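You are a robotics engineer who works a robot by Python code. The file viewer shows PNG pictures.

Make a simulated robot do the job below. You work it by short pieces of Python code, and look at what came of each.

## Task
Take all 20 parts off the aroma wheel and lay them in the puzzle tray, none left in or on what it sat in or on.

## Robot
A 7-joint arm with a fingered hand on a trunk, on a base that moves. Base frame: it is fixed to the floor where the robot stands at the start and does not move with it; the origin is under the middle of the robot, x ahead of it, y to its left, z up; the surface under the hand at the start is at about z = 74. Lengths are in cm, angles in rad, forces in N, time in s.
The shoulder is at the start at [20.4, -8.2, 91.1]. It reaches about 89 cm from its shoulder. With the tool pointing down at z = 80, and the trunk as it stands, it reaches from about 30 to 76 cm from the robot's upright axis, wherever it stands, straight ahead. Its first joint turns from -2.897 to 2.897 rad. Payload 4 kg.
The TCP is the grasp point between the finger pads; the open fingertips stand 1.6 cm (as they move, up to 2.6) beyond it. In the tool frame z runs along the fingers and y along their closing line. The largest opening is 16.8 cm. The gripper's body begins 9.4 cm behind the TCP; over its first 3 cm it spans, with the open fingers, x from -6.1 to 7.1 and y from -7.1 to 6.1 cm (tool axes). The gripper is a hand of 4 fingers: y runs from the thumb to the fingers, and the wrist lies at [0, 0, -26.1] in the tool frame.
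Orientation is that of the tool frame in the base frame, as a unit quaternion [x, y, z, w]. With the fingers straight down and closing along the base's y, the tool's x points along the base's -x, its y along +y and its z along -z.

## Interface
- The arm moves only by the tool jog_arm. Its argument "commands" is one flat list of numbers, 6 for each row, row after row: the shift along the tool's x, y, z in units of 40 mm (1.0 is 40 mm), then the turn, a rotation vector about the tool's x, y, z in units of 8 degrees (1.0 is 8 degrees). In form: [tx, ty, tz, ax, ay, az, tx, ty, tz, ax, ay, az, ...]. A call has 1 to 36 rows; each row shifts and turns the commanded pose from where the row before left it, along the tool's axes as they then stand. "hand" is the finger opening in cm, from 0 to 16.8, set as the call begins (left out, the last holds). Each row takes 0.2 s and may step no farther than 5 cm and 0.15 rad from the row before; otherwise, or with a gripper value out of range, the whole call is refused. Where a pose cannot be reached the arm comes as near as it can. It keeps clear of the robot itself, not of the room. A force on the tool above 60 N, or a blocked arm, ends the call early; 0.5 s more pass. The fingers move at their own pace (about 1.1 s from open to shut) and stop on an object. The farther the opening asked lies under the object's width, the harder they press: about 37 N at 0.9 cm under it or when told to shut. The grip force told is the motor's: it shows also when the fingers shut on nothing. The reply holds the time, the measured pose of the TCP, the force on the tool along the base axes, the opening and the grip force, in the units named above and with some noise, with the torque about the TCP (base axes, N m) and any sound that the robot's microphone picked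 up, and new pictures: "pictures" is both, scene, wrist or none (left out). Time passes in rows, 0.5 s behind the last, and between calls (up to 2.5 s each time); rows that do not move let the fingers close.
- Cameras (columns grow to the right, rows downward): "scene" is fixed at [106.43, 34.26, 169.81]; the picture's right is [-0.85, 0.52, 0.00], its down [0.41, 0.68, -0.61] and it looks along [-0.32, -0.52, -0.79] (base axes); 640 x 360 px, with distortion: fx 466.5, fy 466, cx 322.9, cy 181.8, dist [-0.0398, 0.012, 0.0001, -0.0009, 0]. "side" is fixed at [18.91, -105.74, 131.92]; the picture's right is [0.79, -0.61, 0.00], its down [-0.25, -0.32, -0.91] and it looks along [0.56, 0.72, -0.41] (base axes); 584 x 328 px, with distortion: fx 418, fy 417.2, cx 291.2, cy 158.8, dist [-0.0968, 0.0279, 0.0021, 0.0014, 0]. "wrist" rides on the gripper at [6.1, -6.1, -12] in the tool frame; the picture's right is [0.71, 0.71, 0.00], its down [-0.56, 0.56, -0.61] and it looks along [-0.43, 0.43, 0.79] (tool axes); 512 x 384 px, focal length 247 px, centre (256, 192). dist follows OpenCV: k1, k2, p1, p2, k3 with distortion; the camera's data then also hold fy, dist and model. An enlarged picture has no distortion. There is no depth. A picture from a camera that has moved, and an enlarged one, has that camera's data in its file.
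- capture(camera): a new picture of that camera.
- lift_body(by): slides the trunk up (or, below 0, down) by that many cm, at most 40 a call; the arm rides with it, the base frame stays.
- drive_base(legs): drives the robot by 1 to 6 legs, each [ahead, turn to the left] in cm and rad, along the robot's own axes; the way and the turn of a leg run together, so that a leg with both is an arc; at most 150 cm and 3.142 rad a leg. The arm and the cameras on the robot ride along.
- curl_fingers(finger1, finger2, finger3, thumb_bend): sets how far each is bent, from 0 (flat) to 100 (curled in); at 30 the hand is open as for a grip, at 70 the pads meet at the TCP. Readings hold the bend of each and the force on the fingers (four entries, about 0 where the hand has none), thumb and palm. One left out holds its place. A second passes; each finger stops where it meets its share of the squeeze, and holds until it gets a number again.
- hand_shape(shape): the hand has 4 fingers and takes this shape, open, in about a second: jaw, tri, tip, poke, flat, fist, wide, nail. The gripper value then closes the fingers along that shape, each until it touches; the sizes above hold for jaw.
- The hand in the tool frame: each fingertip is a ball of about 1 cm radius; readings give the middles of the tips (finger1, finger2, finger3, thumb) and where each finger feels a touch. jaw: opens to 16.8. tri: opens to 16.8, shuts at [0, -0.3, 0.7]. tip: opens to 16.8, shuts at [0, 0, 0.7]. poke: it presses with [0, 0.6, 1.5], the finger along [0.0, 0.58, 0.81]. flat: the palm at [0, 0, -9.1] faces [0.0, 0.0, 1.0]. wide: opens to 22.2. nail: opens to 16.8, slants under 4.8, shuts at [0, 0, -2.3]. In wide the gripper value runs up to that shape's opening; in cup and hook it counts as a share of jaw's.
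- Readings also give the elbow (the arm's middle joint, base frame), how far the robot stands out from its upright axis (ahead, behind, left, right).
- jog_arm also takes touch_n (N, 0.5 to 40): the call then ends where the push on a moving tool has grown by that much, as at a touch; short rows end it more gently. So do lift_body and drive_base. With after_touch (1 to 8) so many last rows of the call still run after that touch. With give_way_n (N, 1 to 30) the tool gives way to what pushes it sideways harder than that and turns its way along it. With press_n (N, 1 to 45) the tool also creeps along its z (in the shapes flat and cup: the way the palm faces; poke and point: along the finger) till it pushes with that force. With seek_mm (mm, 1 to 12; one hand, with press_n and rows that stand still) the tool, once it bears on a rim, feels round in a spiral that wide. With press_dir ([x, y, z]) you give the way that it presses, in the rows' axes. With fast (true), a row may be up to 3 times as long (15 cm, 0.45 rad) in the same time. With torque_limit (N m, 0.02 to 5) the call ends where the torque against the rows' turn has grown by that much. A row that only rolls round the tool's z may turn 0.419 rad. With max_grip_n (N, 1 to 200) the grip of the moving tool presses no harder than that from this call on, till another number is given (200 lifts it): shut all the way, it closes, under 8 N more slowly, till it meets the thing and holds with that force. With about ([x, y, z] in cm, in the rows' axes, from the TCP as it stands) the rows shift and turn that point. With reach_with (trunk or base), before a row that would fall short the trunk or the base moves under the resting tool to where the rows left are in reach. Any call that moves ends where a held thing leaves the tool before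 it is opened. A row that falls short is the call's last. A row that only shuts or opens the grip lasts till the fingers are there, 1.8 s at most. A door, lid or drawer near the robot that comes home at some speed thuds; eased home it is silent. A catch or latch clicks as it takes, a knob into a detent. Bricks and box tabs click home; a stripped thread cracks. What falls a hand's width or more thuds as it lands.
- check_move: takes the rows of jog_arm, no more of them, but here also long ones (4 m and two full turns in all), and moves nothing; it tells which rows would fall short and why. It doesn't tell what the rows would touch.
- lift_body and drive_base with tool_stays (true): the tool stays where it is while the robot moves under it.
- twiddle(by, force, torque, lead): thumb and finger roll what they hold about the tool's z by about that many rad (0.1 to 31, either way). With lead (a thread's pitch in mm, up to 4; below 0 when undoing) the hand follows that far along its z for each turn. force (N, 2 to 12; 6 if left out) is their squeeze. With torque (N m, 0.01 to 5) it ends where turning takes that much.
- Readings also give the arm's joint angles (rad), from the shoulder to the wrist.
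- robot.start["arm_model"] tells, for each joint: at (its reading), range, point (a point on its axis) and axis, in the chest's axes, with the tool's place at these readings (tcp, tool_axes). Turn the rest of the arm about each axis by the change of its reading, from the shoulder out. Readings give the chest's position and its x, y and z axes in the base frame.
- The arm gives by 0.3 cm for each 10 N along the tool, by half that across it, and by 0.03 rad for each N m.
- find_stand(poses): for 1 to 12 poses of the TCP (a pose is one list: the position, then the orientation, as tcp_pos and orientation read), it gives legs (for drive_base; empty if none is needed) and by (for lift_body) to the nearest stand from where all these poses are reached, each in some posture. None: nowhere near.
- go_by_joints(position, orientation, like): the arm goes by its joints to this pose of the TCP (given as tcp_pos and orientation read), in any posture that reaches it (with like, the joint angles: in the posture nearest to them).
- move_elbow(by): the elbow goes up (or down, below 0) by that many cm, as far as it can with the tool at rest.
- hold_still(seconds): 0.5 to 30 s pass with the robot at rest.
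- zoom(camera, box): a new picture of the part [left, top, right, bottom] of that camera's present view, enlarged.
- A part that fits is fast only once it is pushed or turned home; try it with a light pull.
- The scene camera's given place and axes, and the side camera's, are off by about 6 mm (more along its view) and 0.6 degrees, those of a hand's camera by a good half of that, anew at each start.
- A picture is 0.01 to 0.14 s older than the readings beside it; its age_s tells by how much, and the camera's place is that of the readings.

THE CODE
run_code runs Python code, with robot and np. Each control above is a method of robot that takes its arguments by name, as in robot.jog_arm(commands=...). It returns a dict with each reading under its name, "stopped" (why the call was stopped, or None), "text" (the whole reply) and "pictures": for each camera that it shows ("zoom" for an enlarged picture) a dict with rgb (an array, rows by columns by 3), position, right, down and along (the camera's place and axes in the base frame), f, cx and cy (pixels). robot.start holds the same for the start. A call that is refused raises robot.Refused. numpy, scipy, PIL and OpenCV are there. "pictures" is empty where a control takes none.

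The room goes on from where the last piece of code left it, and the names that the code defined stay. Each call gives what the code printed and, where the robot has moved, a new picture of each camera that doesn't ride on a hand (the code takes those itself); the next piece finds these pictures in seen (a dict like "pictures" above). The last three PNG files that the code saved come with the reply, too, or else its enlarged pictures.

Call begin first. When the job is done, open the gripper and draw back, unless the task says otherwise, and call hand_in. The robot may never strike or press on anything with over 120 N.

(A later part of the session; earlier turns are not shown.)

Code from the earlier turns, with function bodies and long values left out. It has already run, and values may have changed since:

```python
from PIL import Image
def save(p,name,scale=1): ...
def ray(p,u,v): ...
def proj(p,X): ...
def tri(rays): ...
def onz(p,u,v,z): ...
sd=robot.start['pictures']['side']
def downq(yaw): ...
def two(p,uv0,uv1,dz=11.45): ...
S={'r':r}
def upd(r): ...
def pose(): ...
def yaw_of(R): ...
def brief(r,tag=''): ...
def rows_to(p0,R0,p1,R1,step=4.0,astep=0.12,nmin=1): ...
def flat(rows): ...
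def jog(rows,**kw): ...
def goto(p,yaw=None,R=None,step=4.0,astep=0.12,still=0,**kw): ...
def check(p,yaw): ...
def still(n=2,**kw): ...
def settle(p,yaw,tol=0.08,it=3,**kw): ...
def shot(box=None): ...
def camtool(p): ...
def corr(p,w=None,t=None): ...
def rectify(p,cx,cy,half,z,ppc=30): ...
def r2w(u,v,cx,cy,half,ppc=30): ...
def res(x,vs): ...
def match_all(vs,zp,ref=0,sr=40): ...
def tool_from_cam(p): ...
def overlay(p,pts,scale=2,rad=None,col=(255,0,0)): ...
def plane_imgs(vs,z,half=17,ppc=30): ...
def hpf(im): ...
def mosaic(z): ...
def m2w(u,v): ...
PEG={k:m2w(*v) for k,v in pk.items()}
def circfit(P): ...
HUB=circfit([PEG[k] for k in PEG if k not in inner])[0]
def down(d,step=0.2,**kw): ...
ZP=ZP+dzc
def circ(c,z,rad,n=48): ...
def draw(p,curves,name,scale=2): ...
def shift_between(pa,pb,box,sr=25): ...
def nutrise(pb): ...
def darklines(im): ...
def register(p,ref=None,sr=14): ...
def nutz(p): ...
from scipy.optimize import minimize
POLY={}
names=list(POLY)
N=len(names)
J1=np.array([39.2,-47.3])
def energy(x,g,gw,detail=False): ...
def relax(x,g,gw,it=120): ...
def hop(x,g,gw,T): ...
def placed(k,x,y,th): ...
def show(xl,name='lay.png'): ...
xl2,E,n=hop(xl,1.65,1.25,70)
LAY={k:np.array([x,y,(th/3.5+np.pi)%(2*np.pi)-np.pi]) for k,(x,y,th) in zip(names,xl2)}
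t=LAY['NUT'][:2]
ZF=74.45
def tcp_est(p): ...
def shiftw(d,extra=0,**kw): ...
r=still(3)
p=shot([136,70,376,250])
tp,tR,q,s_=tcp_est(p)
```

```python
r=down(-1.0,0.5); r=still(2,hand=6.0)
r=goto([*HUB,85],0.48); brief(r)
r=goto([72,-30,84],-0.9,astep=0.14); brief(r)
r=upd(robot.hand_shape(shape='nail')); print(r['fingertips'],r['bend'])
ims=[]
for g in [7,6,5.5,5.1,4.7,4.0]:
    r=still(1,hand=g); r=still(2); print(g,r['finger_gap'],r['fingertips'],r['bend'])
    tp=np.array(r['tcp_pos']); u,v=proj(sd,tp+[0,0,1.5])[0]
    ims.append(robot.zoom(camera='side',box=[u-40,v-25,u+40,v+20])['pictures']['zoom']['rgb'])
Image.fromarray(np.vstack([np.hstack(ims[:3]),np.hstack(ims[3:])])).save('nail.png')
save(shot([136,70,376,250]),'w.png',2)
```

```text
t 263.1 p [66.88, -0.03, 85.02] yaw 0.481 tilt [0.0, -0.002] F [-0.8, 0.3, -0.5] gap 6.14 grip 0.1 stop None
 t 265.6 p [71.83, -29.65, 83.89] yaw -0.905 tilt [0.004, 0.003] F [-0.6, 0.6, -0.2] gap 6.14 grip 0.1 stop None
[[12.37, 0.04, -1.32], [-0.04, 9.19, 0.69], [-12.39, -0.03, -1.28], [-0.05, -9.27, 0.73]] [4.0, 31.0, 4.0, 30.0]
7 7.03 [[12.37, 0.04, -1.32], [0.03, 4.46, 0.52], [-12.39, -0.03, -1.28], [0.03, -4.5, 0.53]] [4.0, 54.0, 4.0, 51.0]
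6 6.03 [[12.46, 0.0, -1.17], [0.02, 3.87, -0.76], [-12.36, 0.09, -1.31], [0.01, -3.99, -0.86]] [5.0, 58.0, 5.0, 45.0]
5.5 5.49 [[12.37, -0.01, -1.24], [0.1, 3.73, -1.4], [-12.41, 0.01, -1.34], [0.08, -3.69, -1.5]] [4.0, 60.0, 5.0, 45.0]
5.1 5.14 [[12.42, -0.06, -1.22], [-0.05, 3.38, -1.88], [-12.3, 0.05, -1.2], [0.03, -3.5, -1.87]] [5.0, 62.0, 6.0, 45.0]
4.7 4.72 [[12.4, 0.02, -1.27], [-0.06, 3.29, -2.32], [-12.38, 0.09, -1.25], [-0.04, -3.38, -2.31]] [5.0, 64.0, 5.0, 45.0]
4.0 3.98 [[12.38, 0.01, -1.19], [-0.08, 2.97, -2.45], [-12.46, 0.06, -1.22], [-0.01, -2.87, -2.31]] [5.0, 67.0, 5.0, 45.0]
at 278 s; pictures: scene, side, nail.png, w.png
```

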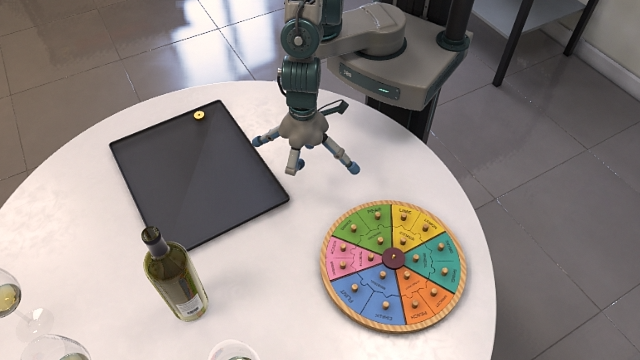

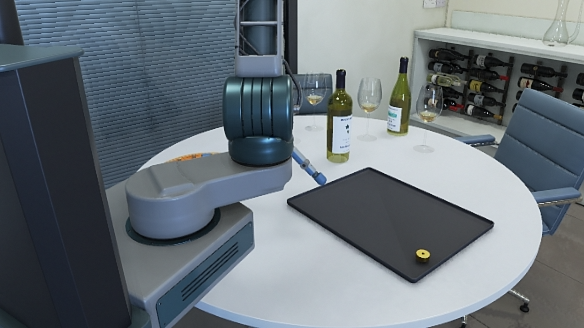

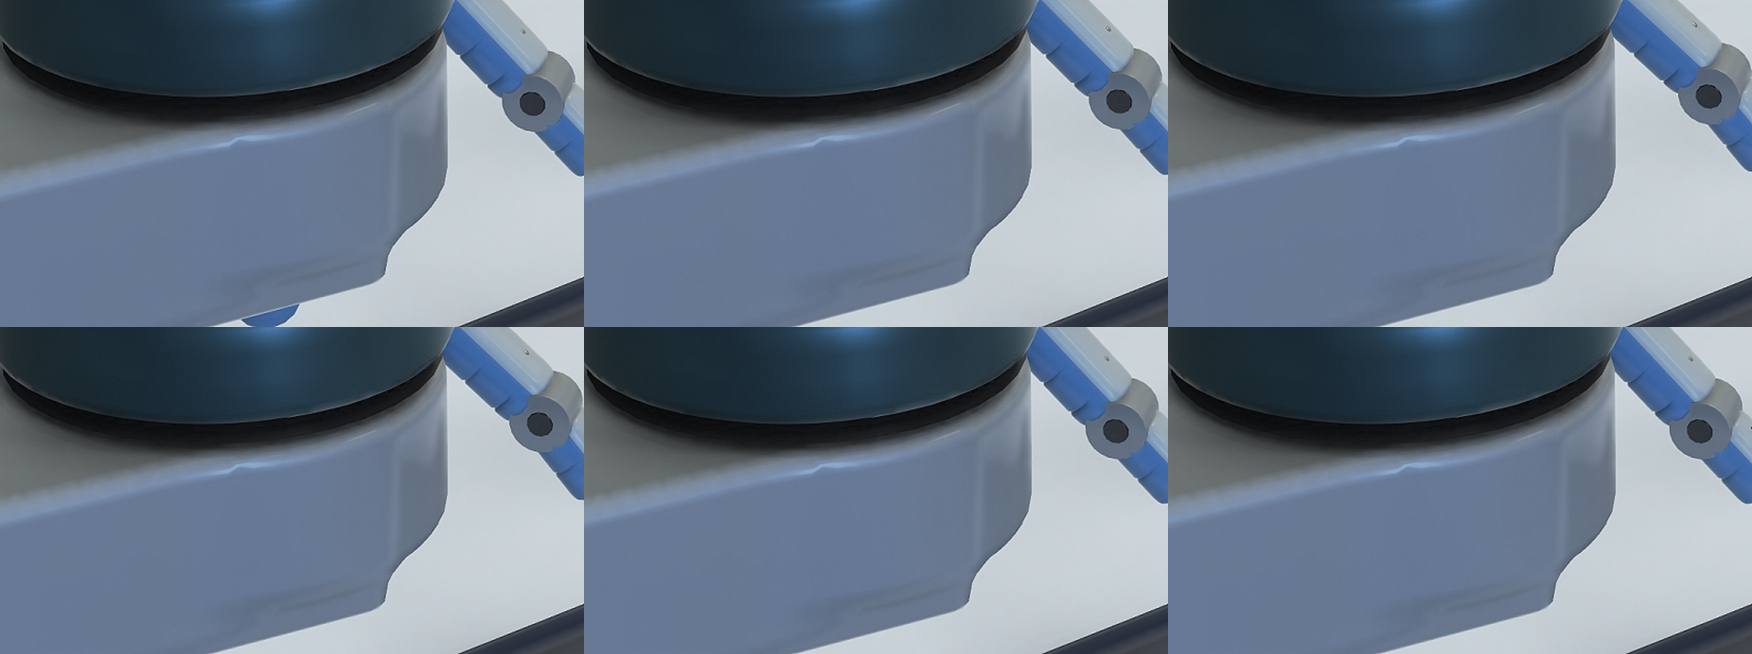

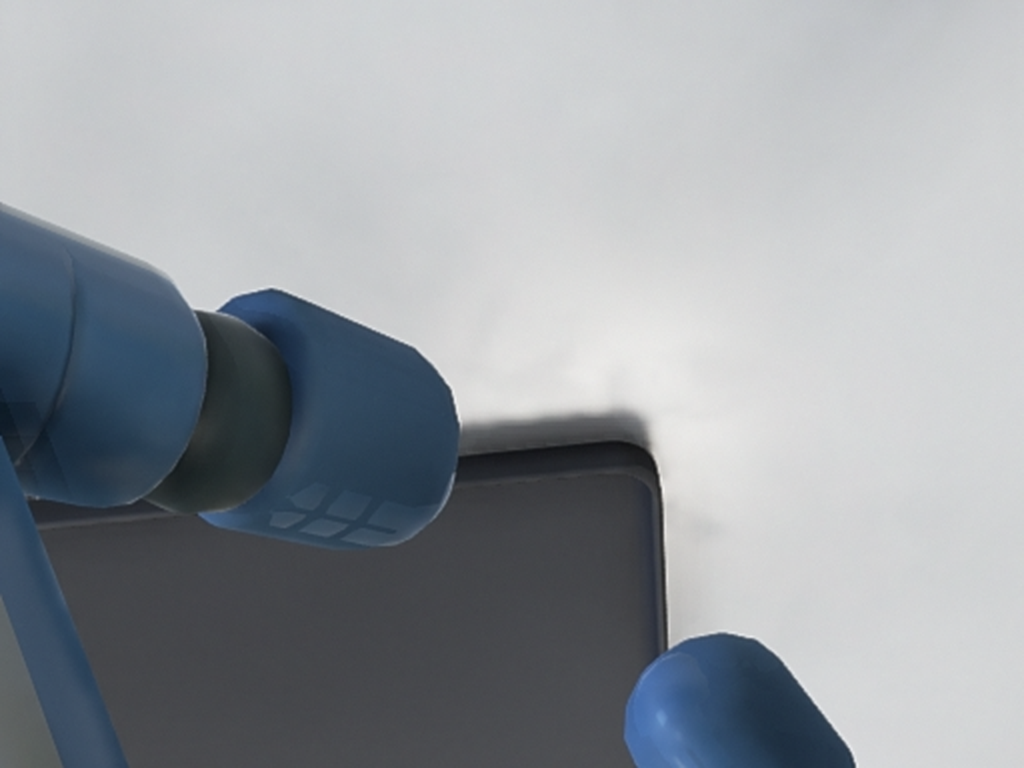

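```python
r=goto([72,-25,87],-0.9)
r=upd(robot.hand_shape(shape='jaw')); r=still(1,hand=2.6,max_grip_n=200); brief(r)
def wrap(a): return (a+np.pi)%(2*np.pi)-np.pi
def plan(k):
    d=PEG[k]-HUB; a=np.arctan2(d[1],d[0]); best=None
    t=LAY[k]; c_place=-1.55+np.arctan2(t[1]-J1[1],t[0]-J1[0])*1.2; c_pick=-0.35
    for j in range(-6,6):
        y0=a+np.pi/4+j*np.pi/2
        for m in (-1,0,1):
            y1=y0+t[2]+m*2*np.pi
            cost=max(abs(y0-c_pick),abs(y1-c_place))+0.1*abs(y1-y0)
            if best is None or cost<best[0]: best=(cost,y0,y1)
    return best[1:]
def go_yaw(p,yaw,step=4.0,astep=0.14,still=0,**kw):
    # turn by the unwrapped yaw difference
    p0,R0=pose(); y0=yaw_of(R0); y0=S.get('yaw',y0)+wrap(y0-S.get('yaw',y0)); p=np.array(p,float)
    n=int(max(1,np.ceil(np.linalg.norm(p-p0)/step),np.ceil(abs(yaw-y0)/astep)))
    rows=[];R=R0;pp=p0
    for i in range(1,n+1):
        R1=downq(y0+(yaw-y0)*i/n); p1=p0+(p-p0)*i/n
        rows.append(list(R.inv().apply(p1-pp)/4)+list((R.inv()*R1).as_rotvec()/np.radians(8))); R=R1;pp=p1
    rows+=[[0]*6]*still; S['yaw']=yaw
    while len(rows)>36:
        r=jog(rows[:36],**kw); rows=rows[36:]
        if r['stopped']: return r
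    return jog(rows,**kw)
S['yaw']=-0.9
for k in PEG: print(k,np.round(plan(k),2))
def hover(k,y0=None):
    y0=plan(k)[0] if y0 is None else y0
    r=go_yaw([*PEG[k],83.5],y0); assert not r['stopped'],r['stopped']
    r=go_yaw([*PEG[k],80.2],y0,still=2); assert not r['stopped'],r['stopped']
    p=shot([116,60,396,270]); tp,tR,q,s_=tcp_est(p)
    print(k,'hover',tp,'err',(tp[:2]-PEG[k]).round(2),'reg',s_,'q7',r['joint angles'][6])
    im=draw(q,[circ(PEG[k],ZP+1.6,0.6),circ(PEG[k],ZP,0.62),np.c_[np.vstack([POLY[k],POLY[k][:1]])+PEG[k],np.full(len(POLY[k])+1,ZP)]],None)
    return tp,im,p
tp,im,p=hover('PEAR'); im.save('w.png')
```

```text
t 282.4 p [72.03, -25.31, 86.8] yaw -0.902 tilt [-0.003, 0.008] F [1.2, 0.0, -0.9] gap 2.58 grip 0.1 stop None
APRICOT [-0.59 -1.3 ]
PEACH [ 0.54 -1.  ]
STONE [-0.8  -1.94]
FENNEL [-0.09 -2.36]
THYME [ 0.46 -1.47]
HERBAL [-1.38 -1.89]
LEMON [ 0.99 -2.38]
LIME [-0.09 -0.77]
CITRUS [-1.9  -0.02]
PEAR [-1.11  0.52]
QUINCE [-2.08 -0.49]
ORCHARD [-0.81 -2.35]
ACACIA [-1.58  0.58]
JASMINE [ 0.38 -2.42]
FLORAL [ 1.75 -2.71]
FLINT [-0.67 -2.76]
CHALK [-0.01 -2.98]
MINERAL [-0.34 -1.07]
PEAR hover [ 63.33 -10.36  80.21] err [0.18 0.29] reg [-0.03  0.12  0.  ] q7 0.852
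at 285 s; pictures: scene, side, w.png
```

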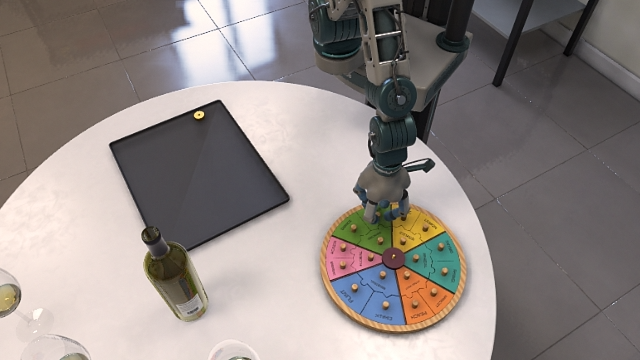

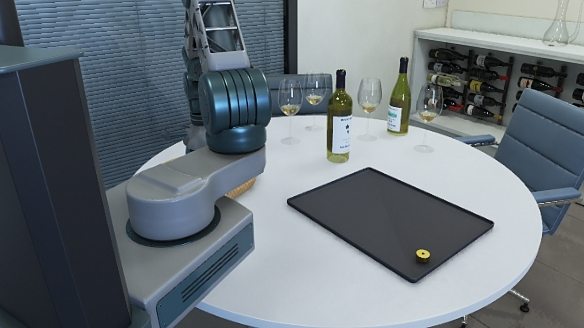

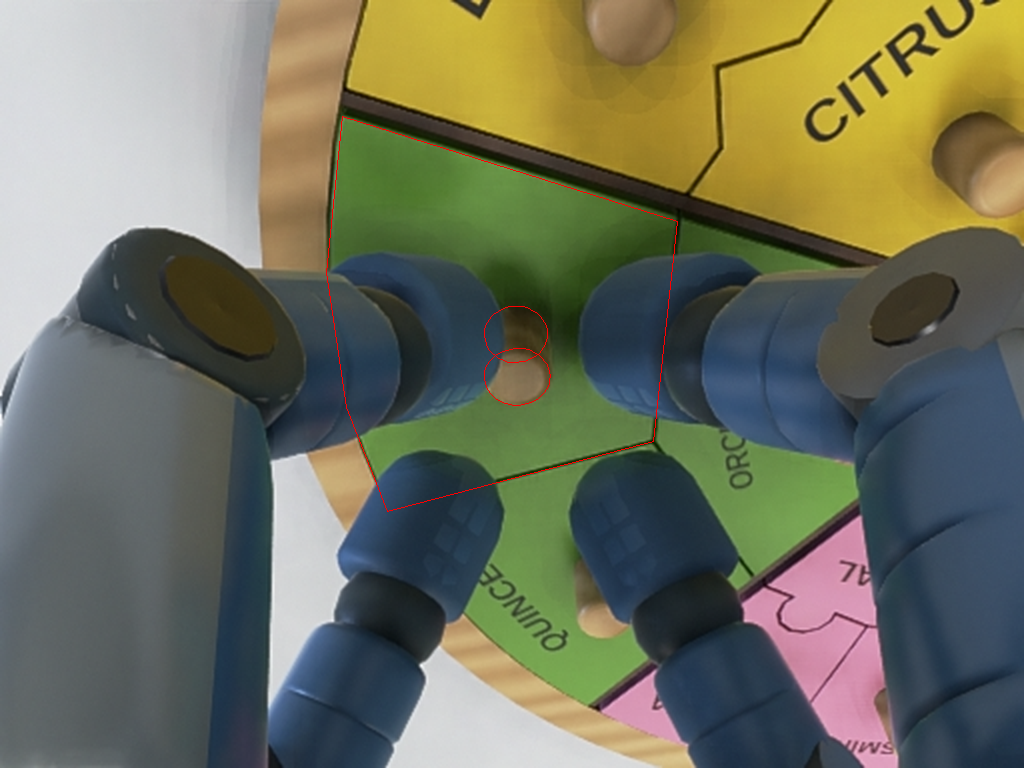

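```python
ZG=78.25
def line_move(d,step=0.5,extra=0,**kw):
    d=np.array(d,float); R=pose()[1]; n=int(max(1,np.ceil(np.linalg.norm(d)/step)))
    return jog([list(R.inv().apply(d/n)/4)+[0,0,0]]*n+[[0]*6]*extra,**kw)
def look(k,box=[116,60,396,270]):
    p=shot(box); tp,tR,q,s_=tcp_est(p)
    im=draw(q,[circ(PEG[k],ZP+1.6,0.6),circ(PEG[k],ZP,0.62),np.c_[np.vstack([POLY[k],POLY[k][:1]])+PEG[k],np.full(len(POLY[k])+1,ZP)]],None)
    return tp,im,p,s_
def st(r,tag=''): print(tag,r['tcp_pos'],'F',r.get('mean force',r['contact_force']),'ff',r['finger forces'],'gap',r['finger_gap'],'tips',r['fingertips'],'stop',r['stopped'])
k='PEAR'
r=line_move([*(PEG[k]-tp[:2]),78.9-tp[2]],extra=2)
tp,im,p,s_=look(k); print(tp,tp[:2]-PEG[k],s_)
r=line_move([*(PEG[k]-tp[:2]),ZG-tp[2]],step=0.3,touch_n=3); brief(r)
tp,im,p,s_=look(k); print(tp,tp[:2]-PEG[k],s_)
r=still(1,hand=0,max_grip_n=7); st(r)
r=still(3); st(r); print(r.get('touch'))
tp,im,pg,s_=look(k); im.save('w.png')
r=down(-1.2,0.15,touch_n=5); brief(r)
r=still(3); st(r); print(r.get('touch'))
tp,im,p,s_=look(k); print(tp); im.save('w2.png')
```

```text
[ 62.97 -10.79  78.65] [-0.18 -0.14] [-0.04  0.17  0.  ]
 t 286.6 p [63.29, -10.75, 78.07] yaw -1.107 tilt [-0.001, 0.003] F [-1.1, -1.1, 0.5] gap 2.63 grip 0.0 stop None
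[ 63.09 -10.63  78.27] [-0.06  0.02] [-0.14  0.13  0.  ]
 [63.26, -10.79, 78.06] F [-0.31, -0.13, 0.14] ff [3.2, 4.3, 4.2, 0.1, 5.2, 0.1] gap 0.78 tips [[1.4, 0.02, 0.59], [-0.04, 1.51, 0.56], [-1.42, 0.0, 0.71], [0.05, -1.14, 0.71]] stop None
 [63.26, -10.79, 78.06] F [0.05, 0.01, 0.08] ff [3.6, 4.6, 4.5, 0.0, 5.6, 0.0] gap 0.76 tips [[1.4, 0.02, 0.59], [-0.04, 1.51, 0.56], [-1.42, 0.0, 0.71], [0.05, -1.14, 0.71]] stop None
[[0.77, 0.03, 0.61], [-0.01, 0.75, 0.58], [-0.63, -0.06, 0.76], [-0.02, -0.52, 0.68]]
 t 290.6 p [63.11, -10.63, 79.37] yaw -1.107 tilt [-0.001, 0.003] F [0.6, -0.4, -0.2] gap 0.76 grip 5.0 stop None
 [63.12, -10.62, 79.37] F [-0.05, -0.19, -0.28] ff [3.8, 4.7, 4.4, 0.0, 5.4, 0.1] gap 0.76 tips [[1.4, 0.02, 0.59], [-0.04, 1.51, 0.56], [-1.42, 0.0, 0.71], [0.05, -1.14, 0.71]] stop None
[[0.71, 0.0, 0.59], [0.05, 0.8, 0.71], [-0.59, -0.02, 0.75], [0.01, -0.5, 0.73]]
[ 63.07 -10.57  79.26]
at 291 s; pictures: scene, side, w.png, w2.png
```

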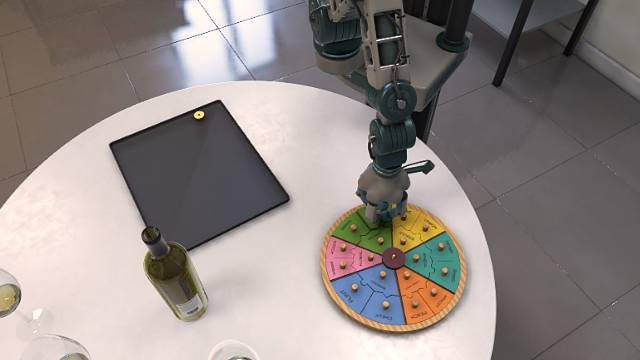

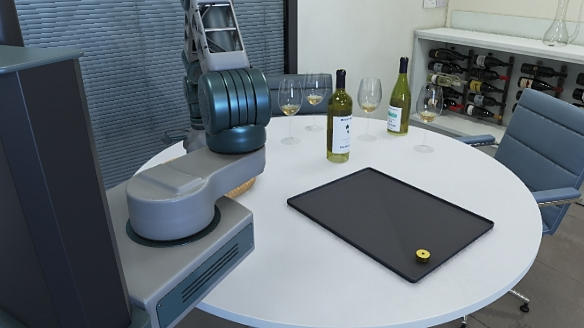

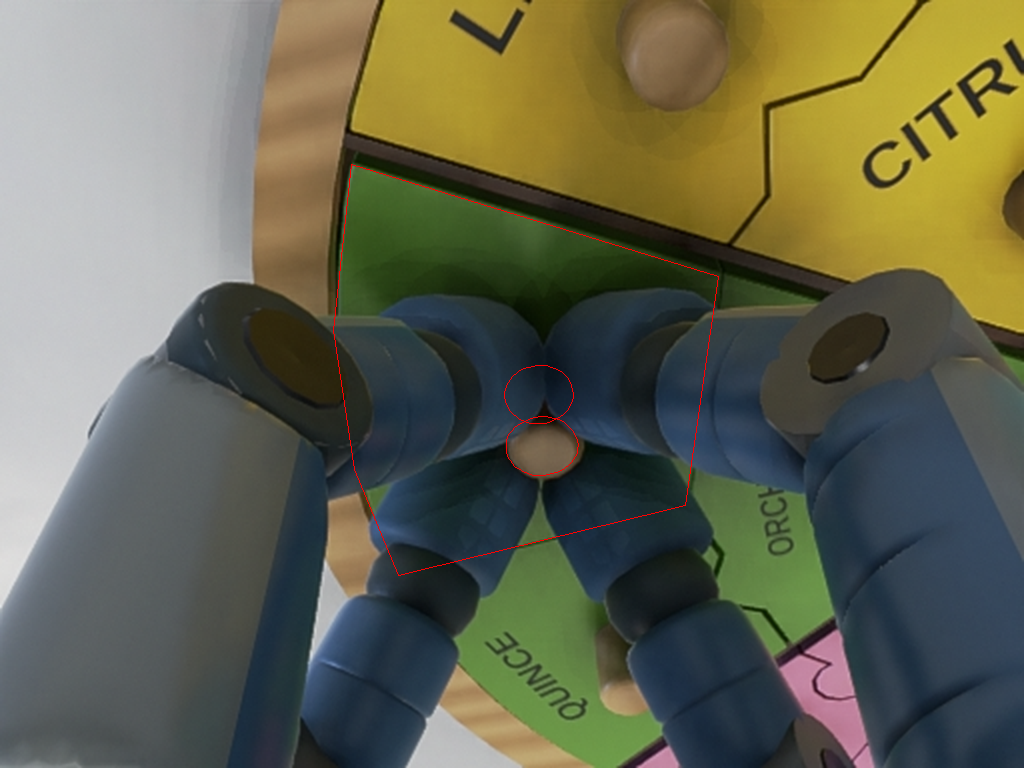

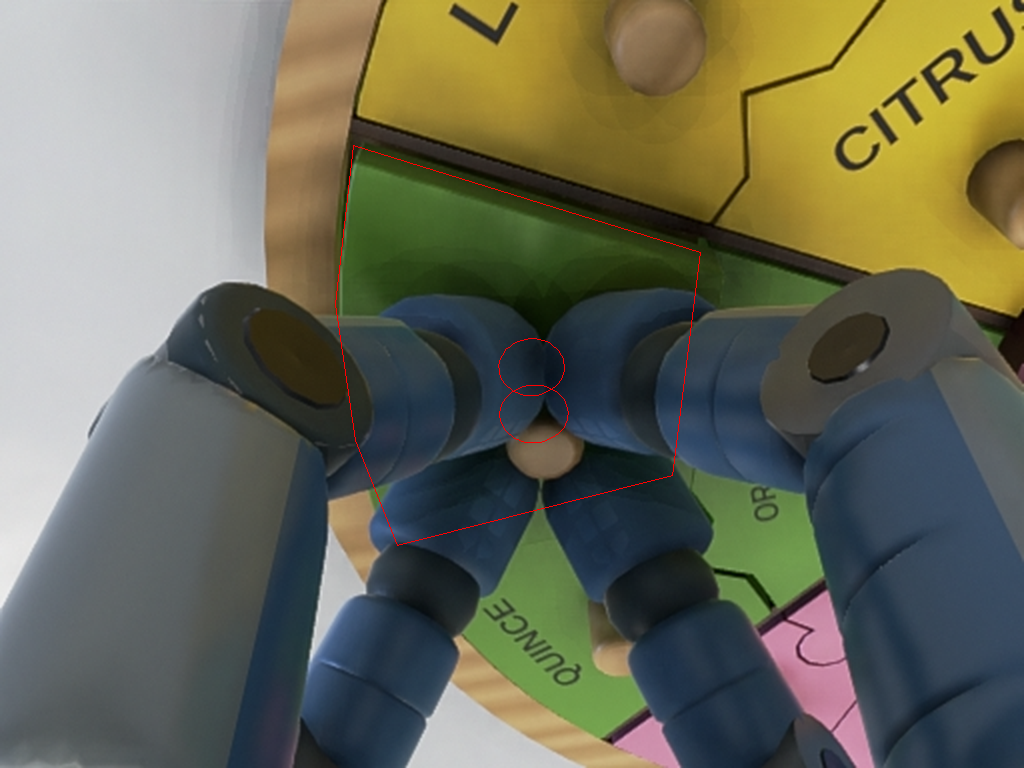

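```python
r=down(-5,1.25); brief(r)
save(shot([96,20,416,260]),'w.png',2)
def polyw(k,z,pos=None,th=None):
    t=LAY[k]; P=placed(k,*(t[:2] if pos is None else pos),t[2] if th is None else th)
    return np.c_[np.vstack([P,P[:1]]),np.full(len(P)+1,z)]
TRAYC=np.array([[77.7,-69.4,75.4],[111.1,-69.4,75.4],[111.1,-27.3,75.4],[77.7,-27.3,75.4],[77.7,-69.4,75.4]])
def seg(P,n=10): return np.vstack([np.linspace(a,b,n) for a,b in zip(P[:-1],P[1:])])
def carry(k):
    y0,y1=plan(k); t=LAY[k]
    p0=pose()[0]; wp=np.array([80,-28,85.]); d1=np.linalg.norm(wp[:2]-p0[:2]); d2=np.linalg.norm(t[:2]-wp[:2])
    ya=S['yaw']
    r=go_yaw(wp,ya+(y1-ya)*d1/(d1+d2),step=3); assert not r['stopped'],r['stopped']
    r=go_yaw([*t[:2],84],y1,step=3); assert not r['stopped'],r['stopped']
    r=go_yaw([*t[:2],79.0],y1,step=2,still=2); assert not r['stopped'],r['stopped']
    return r
r=carry(k); brief(r); st(r)
p=shot([116,60,396,270]); tp,tR=tool_from_cam(p); print(tp,LAY[k])
draw(p,[polyw(k,tp[2]-1.8,tp[:2]),seg(TRAYC)],'w2.png')
def sidez(X,w=45,name='z.png'):
    u,v=proj(sd,X)[0]; a=robot.zoom(camera='side',box=[u-w,v-w*0.56,u+w,v+w*0.56])['pictures']['zoom']
    if name: save(a,name,1.5)
    return a
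sidez(tp+[0,0,-2]);
```

```text
t 292.6 p [63.31, -10.63, 84.52] yaw -1.107 tilt [-0.001, 0.003] F [0.5, -0.3, -0.8] gap 0.84 grip 4.4 stop None
 t 297.9 p [90.49, -32.65, 78.81] yaw 0.524 tilt [0.007, -0.004] F [1.3, 0.5, -0.7] gap 0.83 grip 7.3 stop None
 [90.49, -32.65, 78.81] F [0.02, 0.09, -0.76] ff [5.5, 6.9, 7.1, 0.0, 6.9, 0.0] gap 0.83 tips [[1.4, 0.02, 0.59], [-0.04, 1.51, 0.56], [-1.28, 0.0, 0.72], [-0.02, -1.16, 0.7]] stop None
[ 90.44 -32.7   78.86] [ 90.53 -32.66   1.63]
at 298 s; pictures: scene, side, w.png, w2.png, z.png
```

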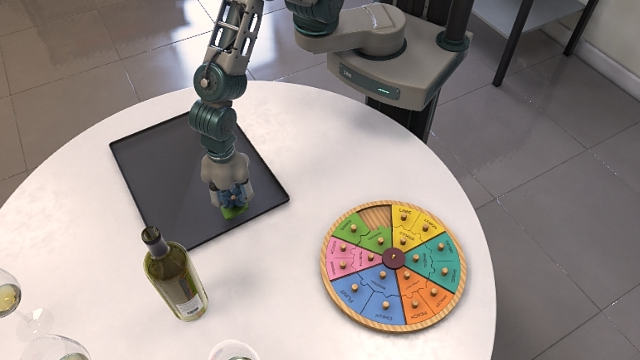

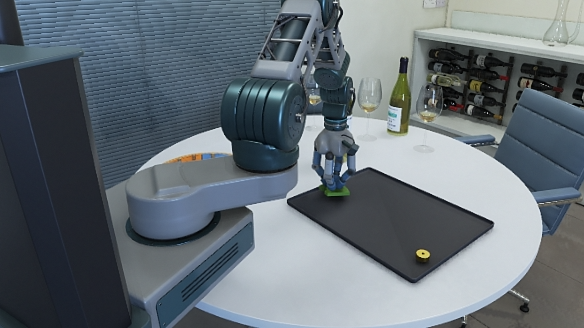

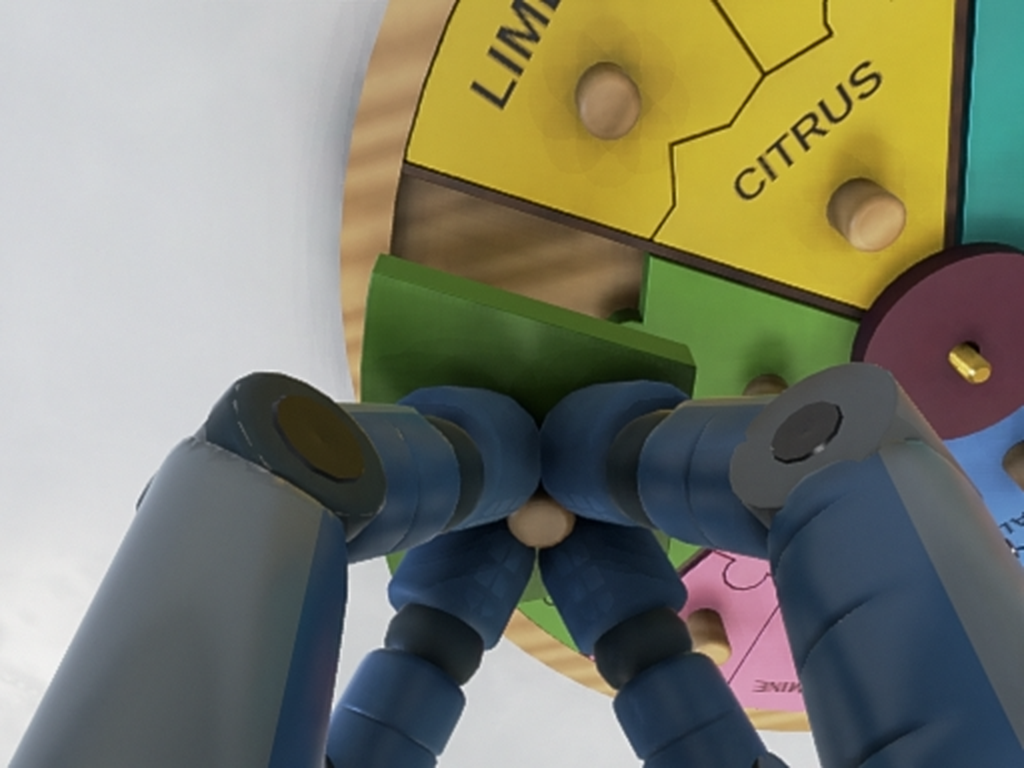

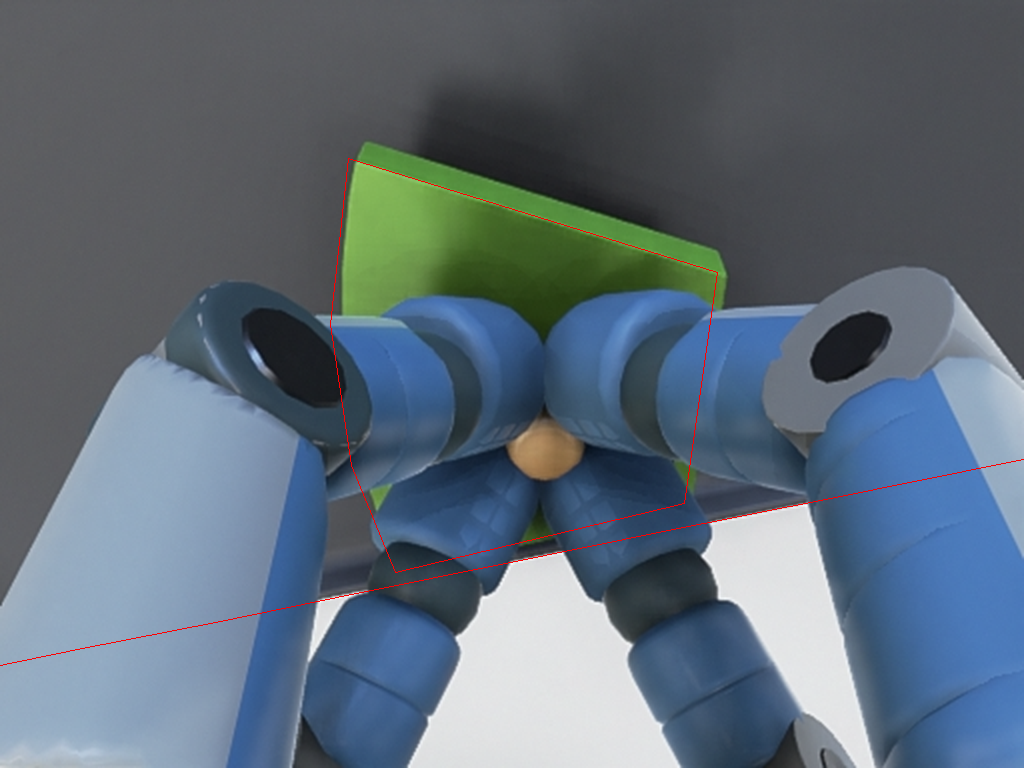

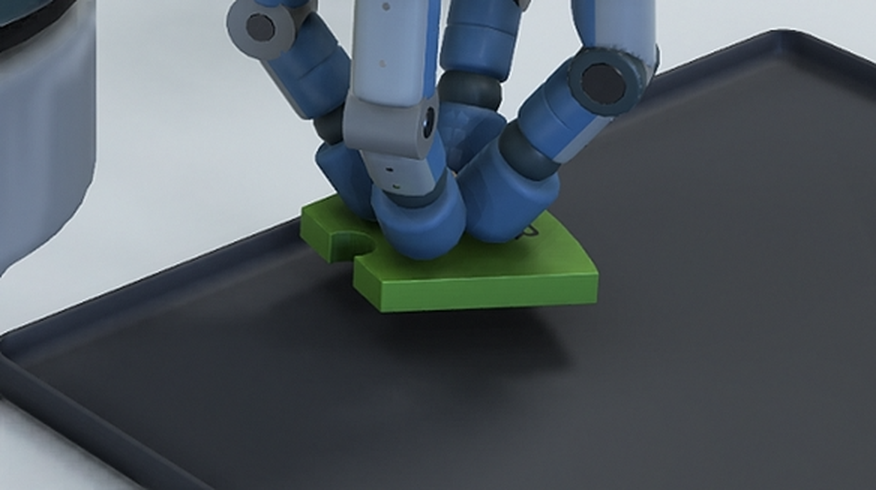

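```python
r=line_move([*(LAY[k][:2]-tp[:2]),-2.2],step=0.15,touch_n=2.5); brief(r)
r=still(3); st(r)
print(tool_from_cam(shot())[0])
r=still(2,hand=2.3); brief(r)
r=down(-3,0.75); brief(r)
r=down(-5,2.5); brief(r)
p=shot([116,0,396,210]); draw(p,[polyw(k,ZF+1.0),seg(TRAYC)],'w2.png')
sidez([*LAY[k][:2],76]);
```

```text
t 301.0 p [90.56, -32.63, 77.29] yaw 0.524 tilt [0.007, -0.004] F [-0.3, -0.4, 0.4] gap 0.83 grip 7.0 stop stopped in row 13: the force on the tool changed by as much as was asked; the commanded pose now lies on the row's line, as far along as the tool got
 [90.56, -32.51, 77.36] F [0.13, 0.05, -0.28] ff [5.3, 6.9, 7.2, 0.0, 6.9, 0.1] gap 0.82 tips [[1.4, 0.02, 0.59], [-0.04, 1.51, 0.56], [-1.28, 0.0, 0.72], [-0.02, -1.16, 0.7]] stop None
[ 90.33 -32.59  77.39]
 t 303.2 p [90.56, -32.51, 77.37] yaw 0.524 tilt [0.007, -0.004] F [-0.9, -0.1, -0.6] gap 2.36 grip 0.1 stop None
 t 304.4 p [90.52, -32.66, 80.41] yaw 0.524 tilt [0.007, -0.004] F [0.9, 0.4, 0.2] gap 2.37 grip 0.1 stop None
 t 305.3 p [90.32, -32.51, 85.41] yaw 0.524 tilt [0.008, 0.002] F [0.2, 0.0, -0.6] gap 2.37 grip 0.1 stop None
at 305 s; pictures: scene, side, w2.png, z.png
```

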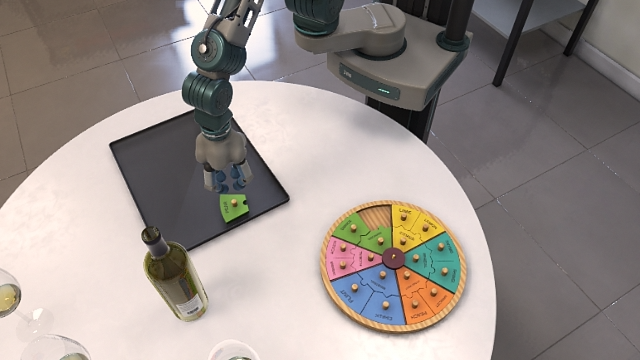

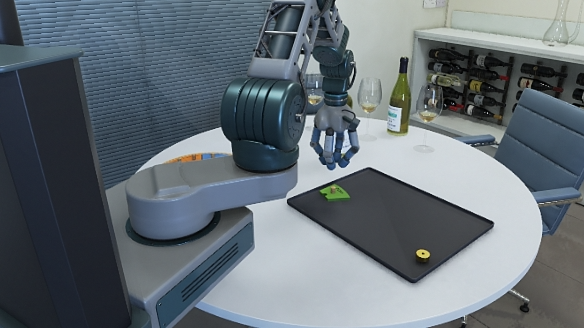

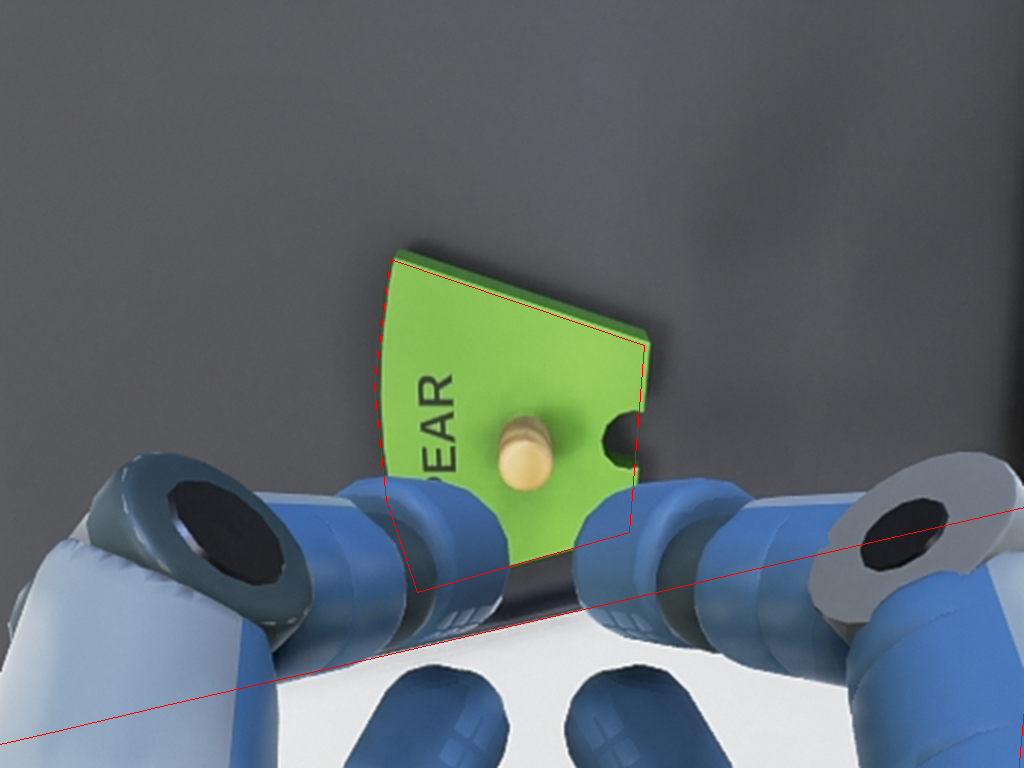

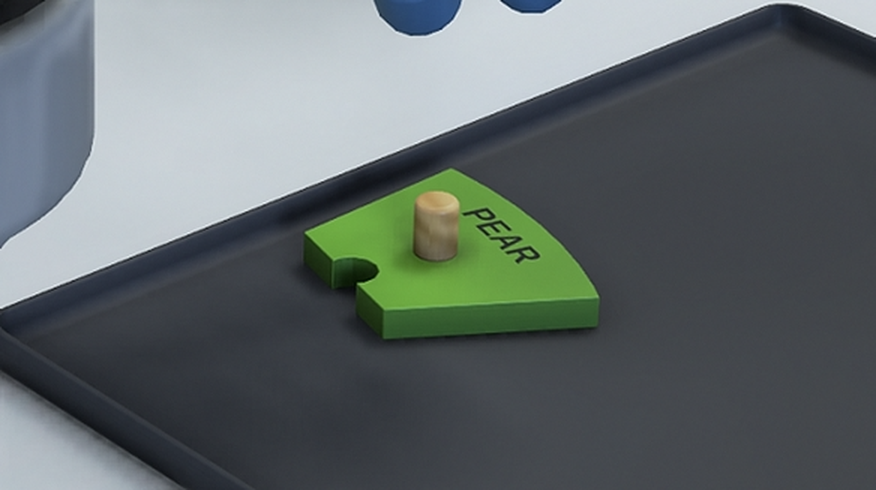

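```python
DONE=['NUT','PEAR']
r=go_yaw([80,-28,87],0.5); r=go_yaw([*HUB,86],0.48); brief(r)
r=upd(robot.hand_shape(shape='tip')); r=still(1,hand=5.7,max_grip_n=200)
r=go_yaw([*HUB,80.2],0.48,still=2); brief(r)
def lookcap():
    p=shot([136,70,376,250]); tp,tR,q,s_=tcp_est(p)
    return tp,draw(q,[circ(HUB,ZP+0.8,0.3),circ(HUB,ZP+0.8,2.55),circ(HUB,ZP,2.55)],None),s_
tp,im,s_=lookcap(); print(tp,s_)
r=line_move([*(HUB-tp[:2]),78.9-tp[2]],extra=2); tp,im,s_=lookcap(); print(tp,s_)
r=line_move([*(HUB-tp[:2]),-1.2],step=0.15,touch_n=2.5); brief(r)
r=still(6,press_n=8); st(r); print(r.get('touch'),r['bend'])
tp,im,s_=lookcap(); print(tp,s_); im.save('w.png')
r=still(6,hand=0,max_grip_n=4,press_n=8); st(r); print(r.get('touch'),r['bend'],r['grip_force'])
r=still(3); st(r); print(r.get('touch'),r['bend'],r['grip_force'])
tp,im,s_=lookcap(); print(tp,s_); im.save('w2.png')
```

```text
t 308.3 p [67.26, 0.18, 86.1] yaw 0.479 tilt [0.002, -0.001] F [0.4, -0.2, 0.4] gap 2.37 grip 0.0 stop None
 t 312.3 p [66.83, 0.09, 80.07] yaw 0.479 tilt [-0.004, -0.001] F [0.9, -0.5, 0.3] gap 5.61 grip 0.1 stop None
[66.74  0.07 80.09] [-0.03  0.02  0.  ]
[66.52 -0.04 78.98] [0.   0.03 0.  ]
 t 315.8 p [66.67, 0.16, 78.14] yaw 0.479 tilt [-0.004, 0.001] F [0.0, -0.2, 0.6] gap 5.62 grip 0.1 stop stopped in row 9: the force on the tool changed by as much as was asked; the commanded pose now lies on the row's line, as far along as the tool got
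 [66.63, 0.11, 78.11] F [0.03, -0.41, 6.66] ff [0.0, 2.2, 0.0, 0.1, 5.9, 0.0] gap 5.74 tips [[12.41, 0.0, -1.31], [-0.05, 3.79, 0.63], [-12.4, -0.02, -1.33], [0.0, -3.83, 0.64]] stop None
[None, [0.12, 4.01, 1.68], None, [0.0, -3.82, 1.73]] [4.0, 57.0, 4.0, 56.0]
[66.55  0.16 78.01] [ 0.02 -0.07  0.  ]
 [66.54, 0.14, 77.98] F [0.92, -1.76, 7.5] ff [0.1, 4.8, 0.0, 0.1, 8.2, 0.0] gap 4.93 tips [[10.75, 0.04, 0.04], [-0.03, 3.32, 0.63], [-10.76, -0.02, -0.03], [-0.07, -3.2, 0.62]] stop None
[None, [0.11, 3.0, 1.36], None, [-0.02, -3.06, 1.46]] [20.0, 59.0, 20.0, 58.0] 3.8
 [66.54, 0.14, 77.98] F [1.08, -1.46, 7.82] ff [0.1, 4.8, 0.0, 0.0, 8.2, 0.0] gap 4.93 tips [[10.75, 0.04, 0.04], [-0.03, 3.32, 0.63], [-10.76, -0.02, -0.03], [-0.07, -3.2, 0.62]] stop None
[None, [0.12, 2.96, 1.37], None, [0.05, -3.06, 1.34]] [20.0, 59.0, 20.0, 58.0] 3.8
[66.58  0.17 77.99] [ 0.01 -0.04  0.  ]
at 320 s; pictures: scene, side, w.png, w2.png
```

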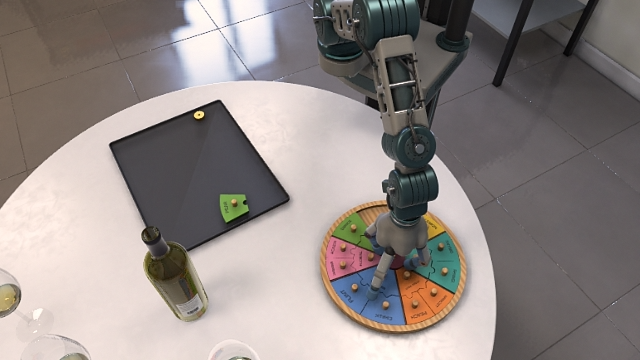

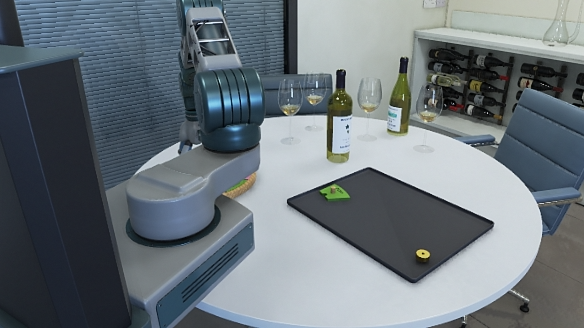

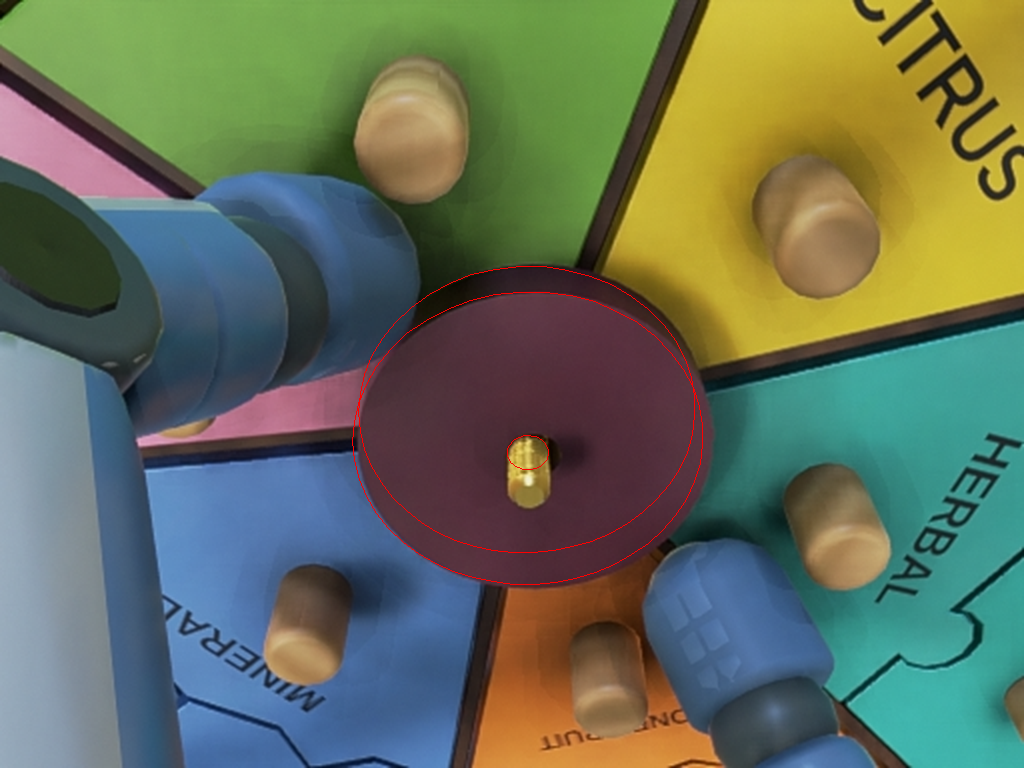

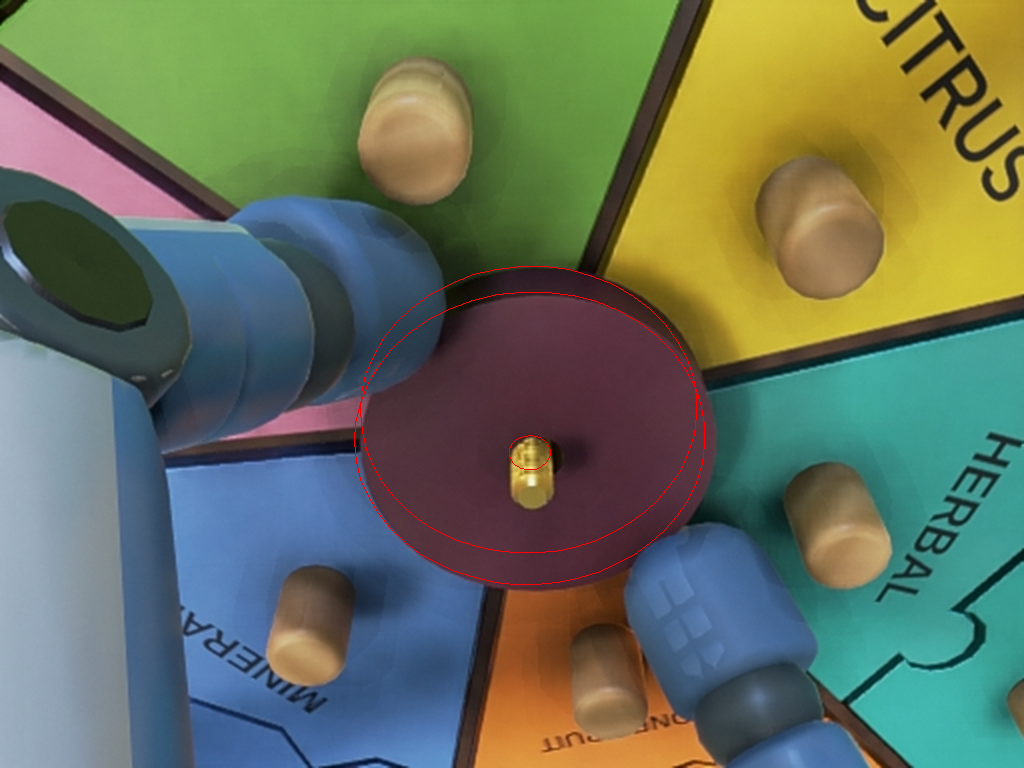

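```python
r=down(-0.75,0.15); brief(r); st(r); print(r.get('touch'))
for i in range(3):
    r=upd(robot.hold_still(seconds=2)); st(r); print(r.get('touch'),r['grip_force'])
tp,im,s_=lookcap(); print(tp,s_); im.save('w2.png')
```

```text
t 322.0 p [66.56, 0.04, 78.52] yaw 0.479 tilt [-0.006, -0.001] F [0.4, -0.5, 1.4] gap 4.27 grip 4.0 stop stopped in row 5: the held thing left the tool; the commanded pose is now the measured one
   >> stopped in row 5: the held thing left the tool; the commanded pose is now the measured one
 [66.56, 0.04, 78.52] F [0.4, -0.5, 1.4] ff [0.0, 0.1, 0.1, 0.0, 0.8, 0.1] gap 4.27 tips [[10.75, 0.04, 0.04], [-0.01, 2.65, 0.45], [-10.76, -0.02, -0.03], [0.01, -2.51, 0.51]] stop stopped in row 5: the held thing left the tool; the commanded pose is now the measured one
[None, None, None, [-0.01, -2.53, 1.38]]
 [66.54, 0.09, 78.61] F [0.42, -0.5, 2.6] ff [0.0, 0.8, 0.0, 0.0, 2.9, 0.0] gap 3.85 tips [[10.75, 0.04, 0.04], [-0.01, 2.47, 0.55], [-10.76, -0.02, -0.03], [0.03, -2.56, 0.66]] stop None
[None, [0.17, 2.61, 1.6], None, [-0.12, -2.6, 1.51]] 4.8
 [66.54, 0.09, 78.61] F [0.48, -0.57, 2.6] ff [0.0, 0.9, 0.0, 0.1, 3.0, 0.0] gap 3.85 tips [[10.75, 0.04, 0.04], [-0.01, 2.47, 0.55], [-10.76, -0.02, -0.03], [0.03, -2.56, 0.66]] stop None
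[None, [0.06, 2.61, 1.57], None, [-0.12, -2.53, 1.54]] 4.2
 [66.54, 0.09, 78.61] F [0.48, -0.7, 2.43] ff [0.0, 0.8, 0.0, 0.0, 3.1, 0.0] gap 3.85 tips [[10.75, 0.04, 0.04], [-0.01, 2.47, 0.55], [-10.76, -0.02, -0.03], [0.03, -2.56, 0.66]] stop None
[None, [0.07, 2.56, 1.63], None, [-0.15, -2.49, 1.59]] 3.9
[66.47  0.04 78.7 ] [ 0.13 -0.05  0.  ]
at 328 s; pictures: scene, side, w2.png
```

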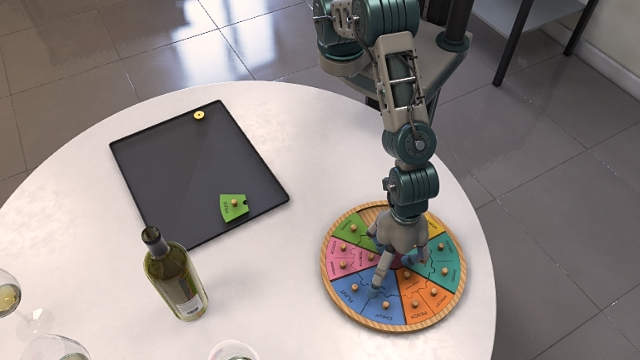

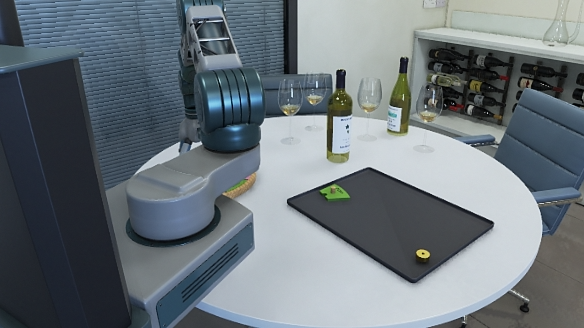

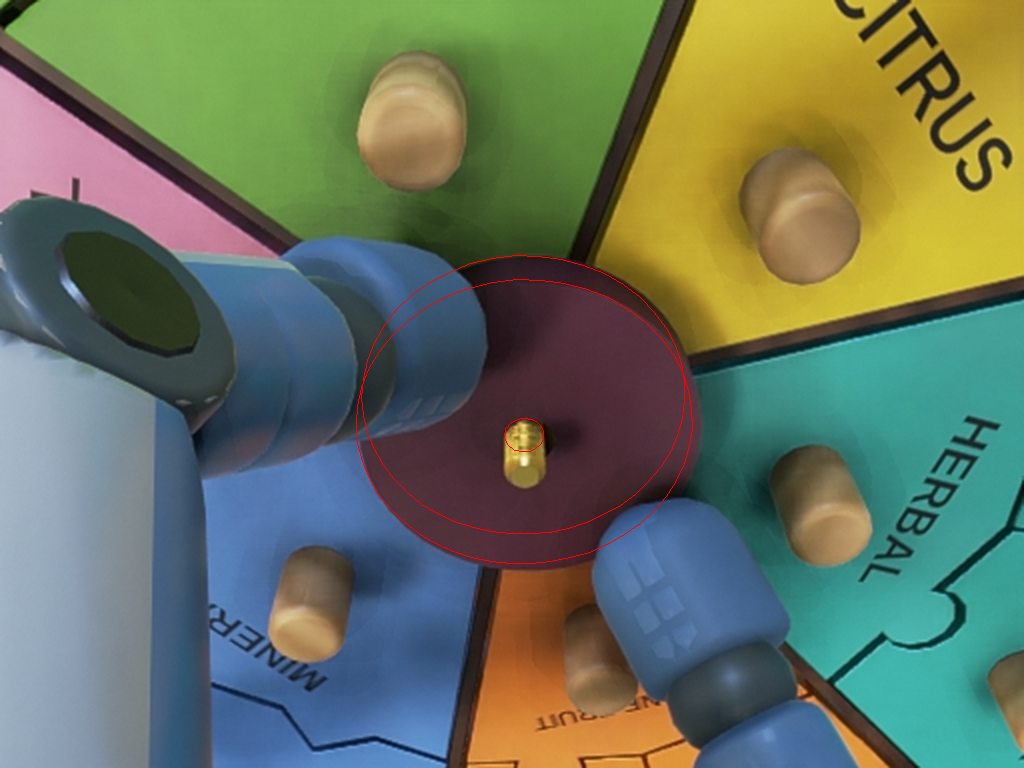

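```python
r=down(-1.0,0.5); r=still(2,hand=6.0,max_grip_n=200)
r=go_yaw([*HUB,86],0.48); brief(r)
r=upd(robot.hand_shape(shape='jaw')); r=still(1,hand=2.6); brief(r)
FIX={'PEAR':LAY['PEAR'],'NUT':LAY['NUT'],'CAP':np.array([98.6,-33.0,np.pi/8])}
fi=[names.index(k) for k in FIX]; fx=np.array([[*v[:2],v[2]*3.5] for v in FIX.values()]); free=[i for i in range(N) if i not in fi]
def relax(x,g,gw,it=120):
    x=x.copy(); x[fi]=fx
    def f(z):
        y=x.copy(); y[free]=z.reshape(-1,3); E,G=energy(y.ravel(),g,gw); return E,G.reshape(N,3)[free].ravel()
    s_=minimize(f,x[free].ravel(),jac=True,method='L-BFGS-B',options={'maxiter':it}); x[free]=s_.x.reshape(-1,3); return x,s_.fun
xl3,E,n=hop(xl2,1.6,1.2,90); print(E,n,energy(xl3,1.6,1.2,True)); show(xl3)
```

```text
t 331.5 p [66.49, 0.18, 86.05] yaw 0.479 tilt [-0.004, -0.001] F [0.9, 0.4, -0.2] gap 6.14 grip 0.1 stop None
 t 334.9 p [66.49, 0.2, 86.01] yaw 0.479 tilt [-0.003, -0.003] F [-0.4, 0.6, 0.1] gap 2.69 grip 0.0 stop None
0.6732674073209249 774 (np.float64(0.6732674073209249), np.float64(1.3699681870327112), np.float64(0.9688091490532003), np.float64(67.91729185680356))
at 335 s; pictures: scene, side, lay.png
```

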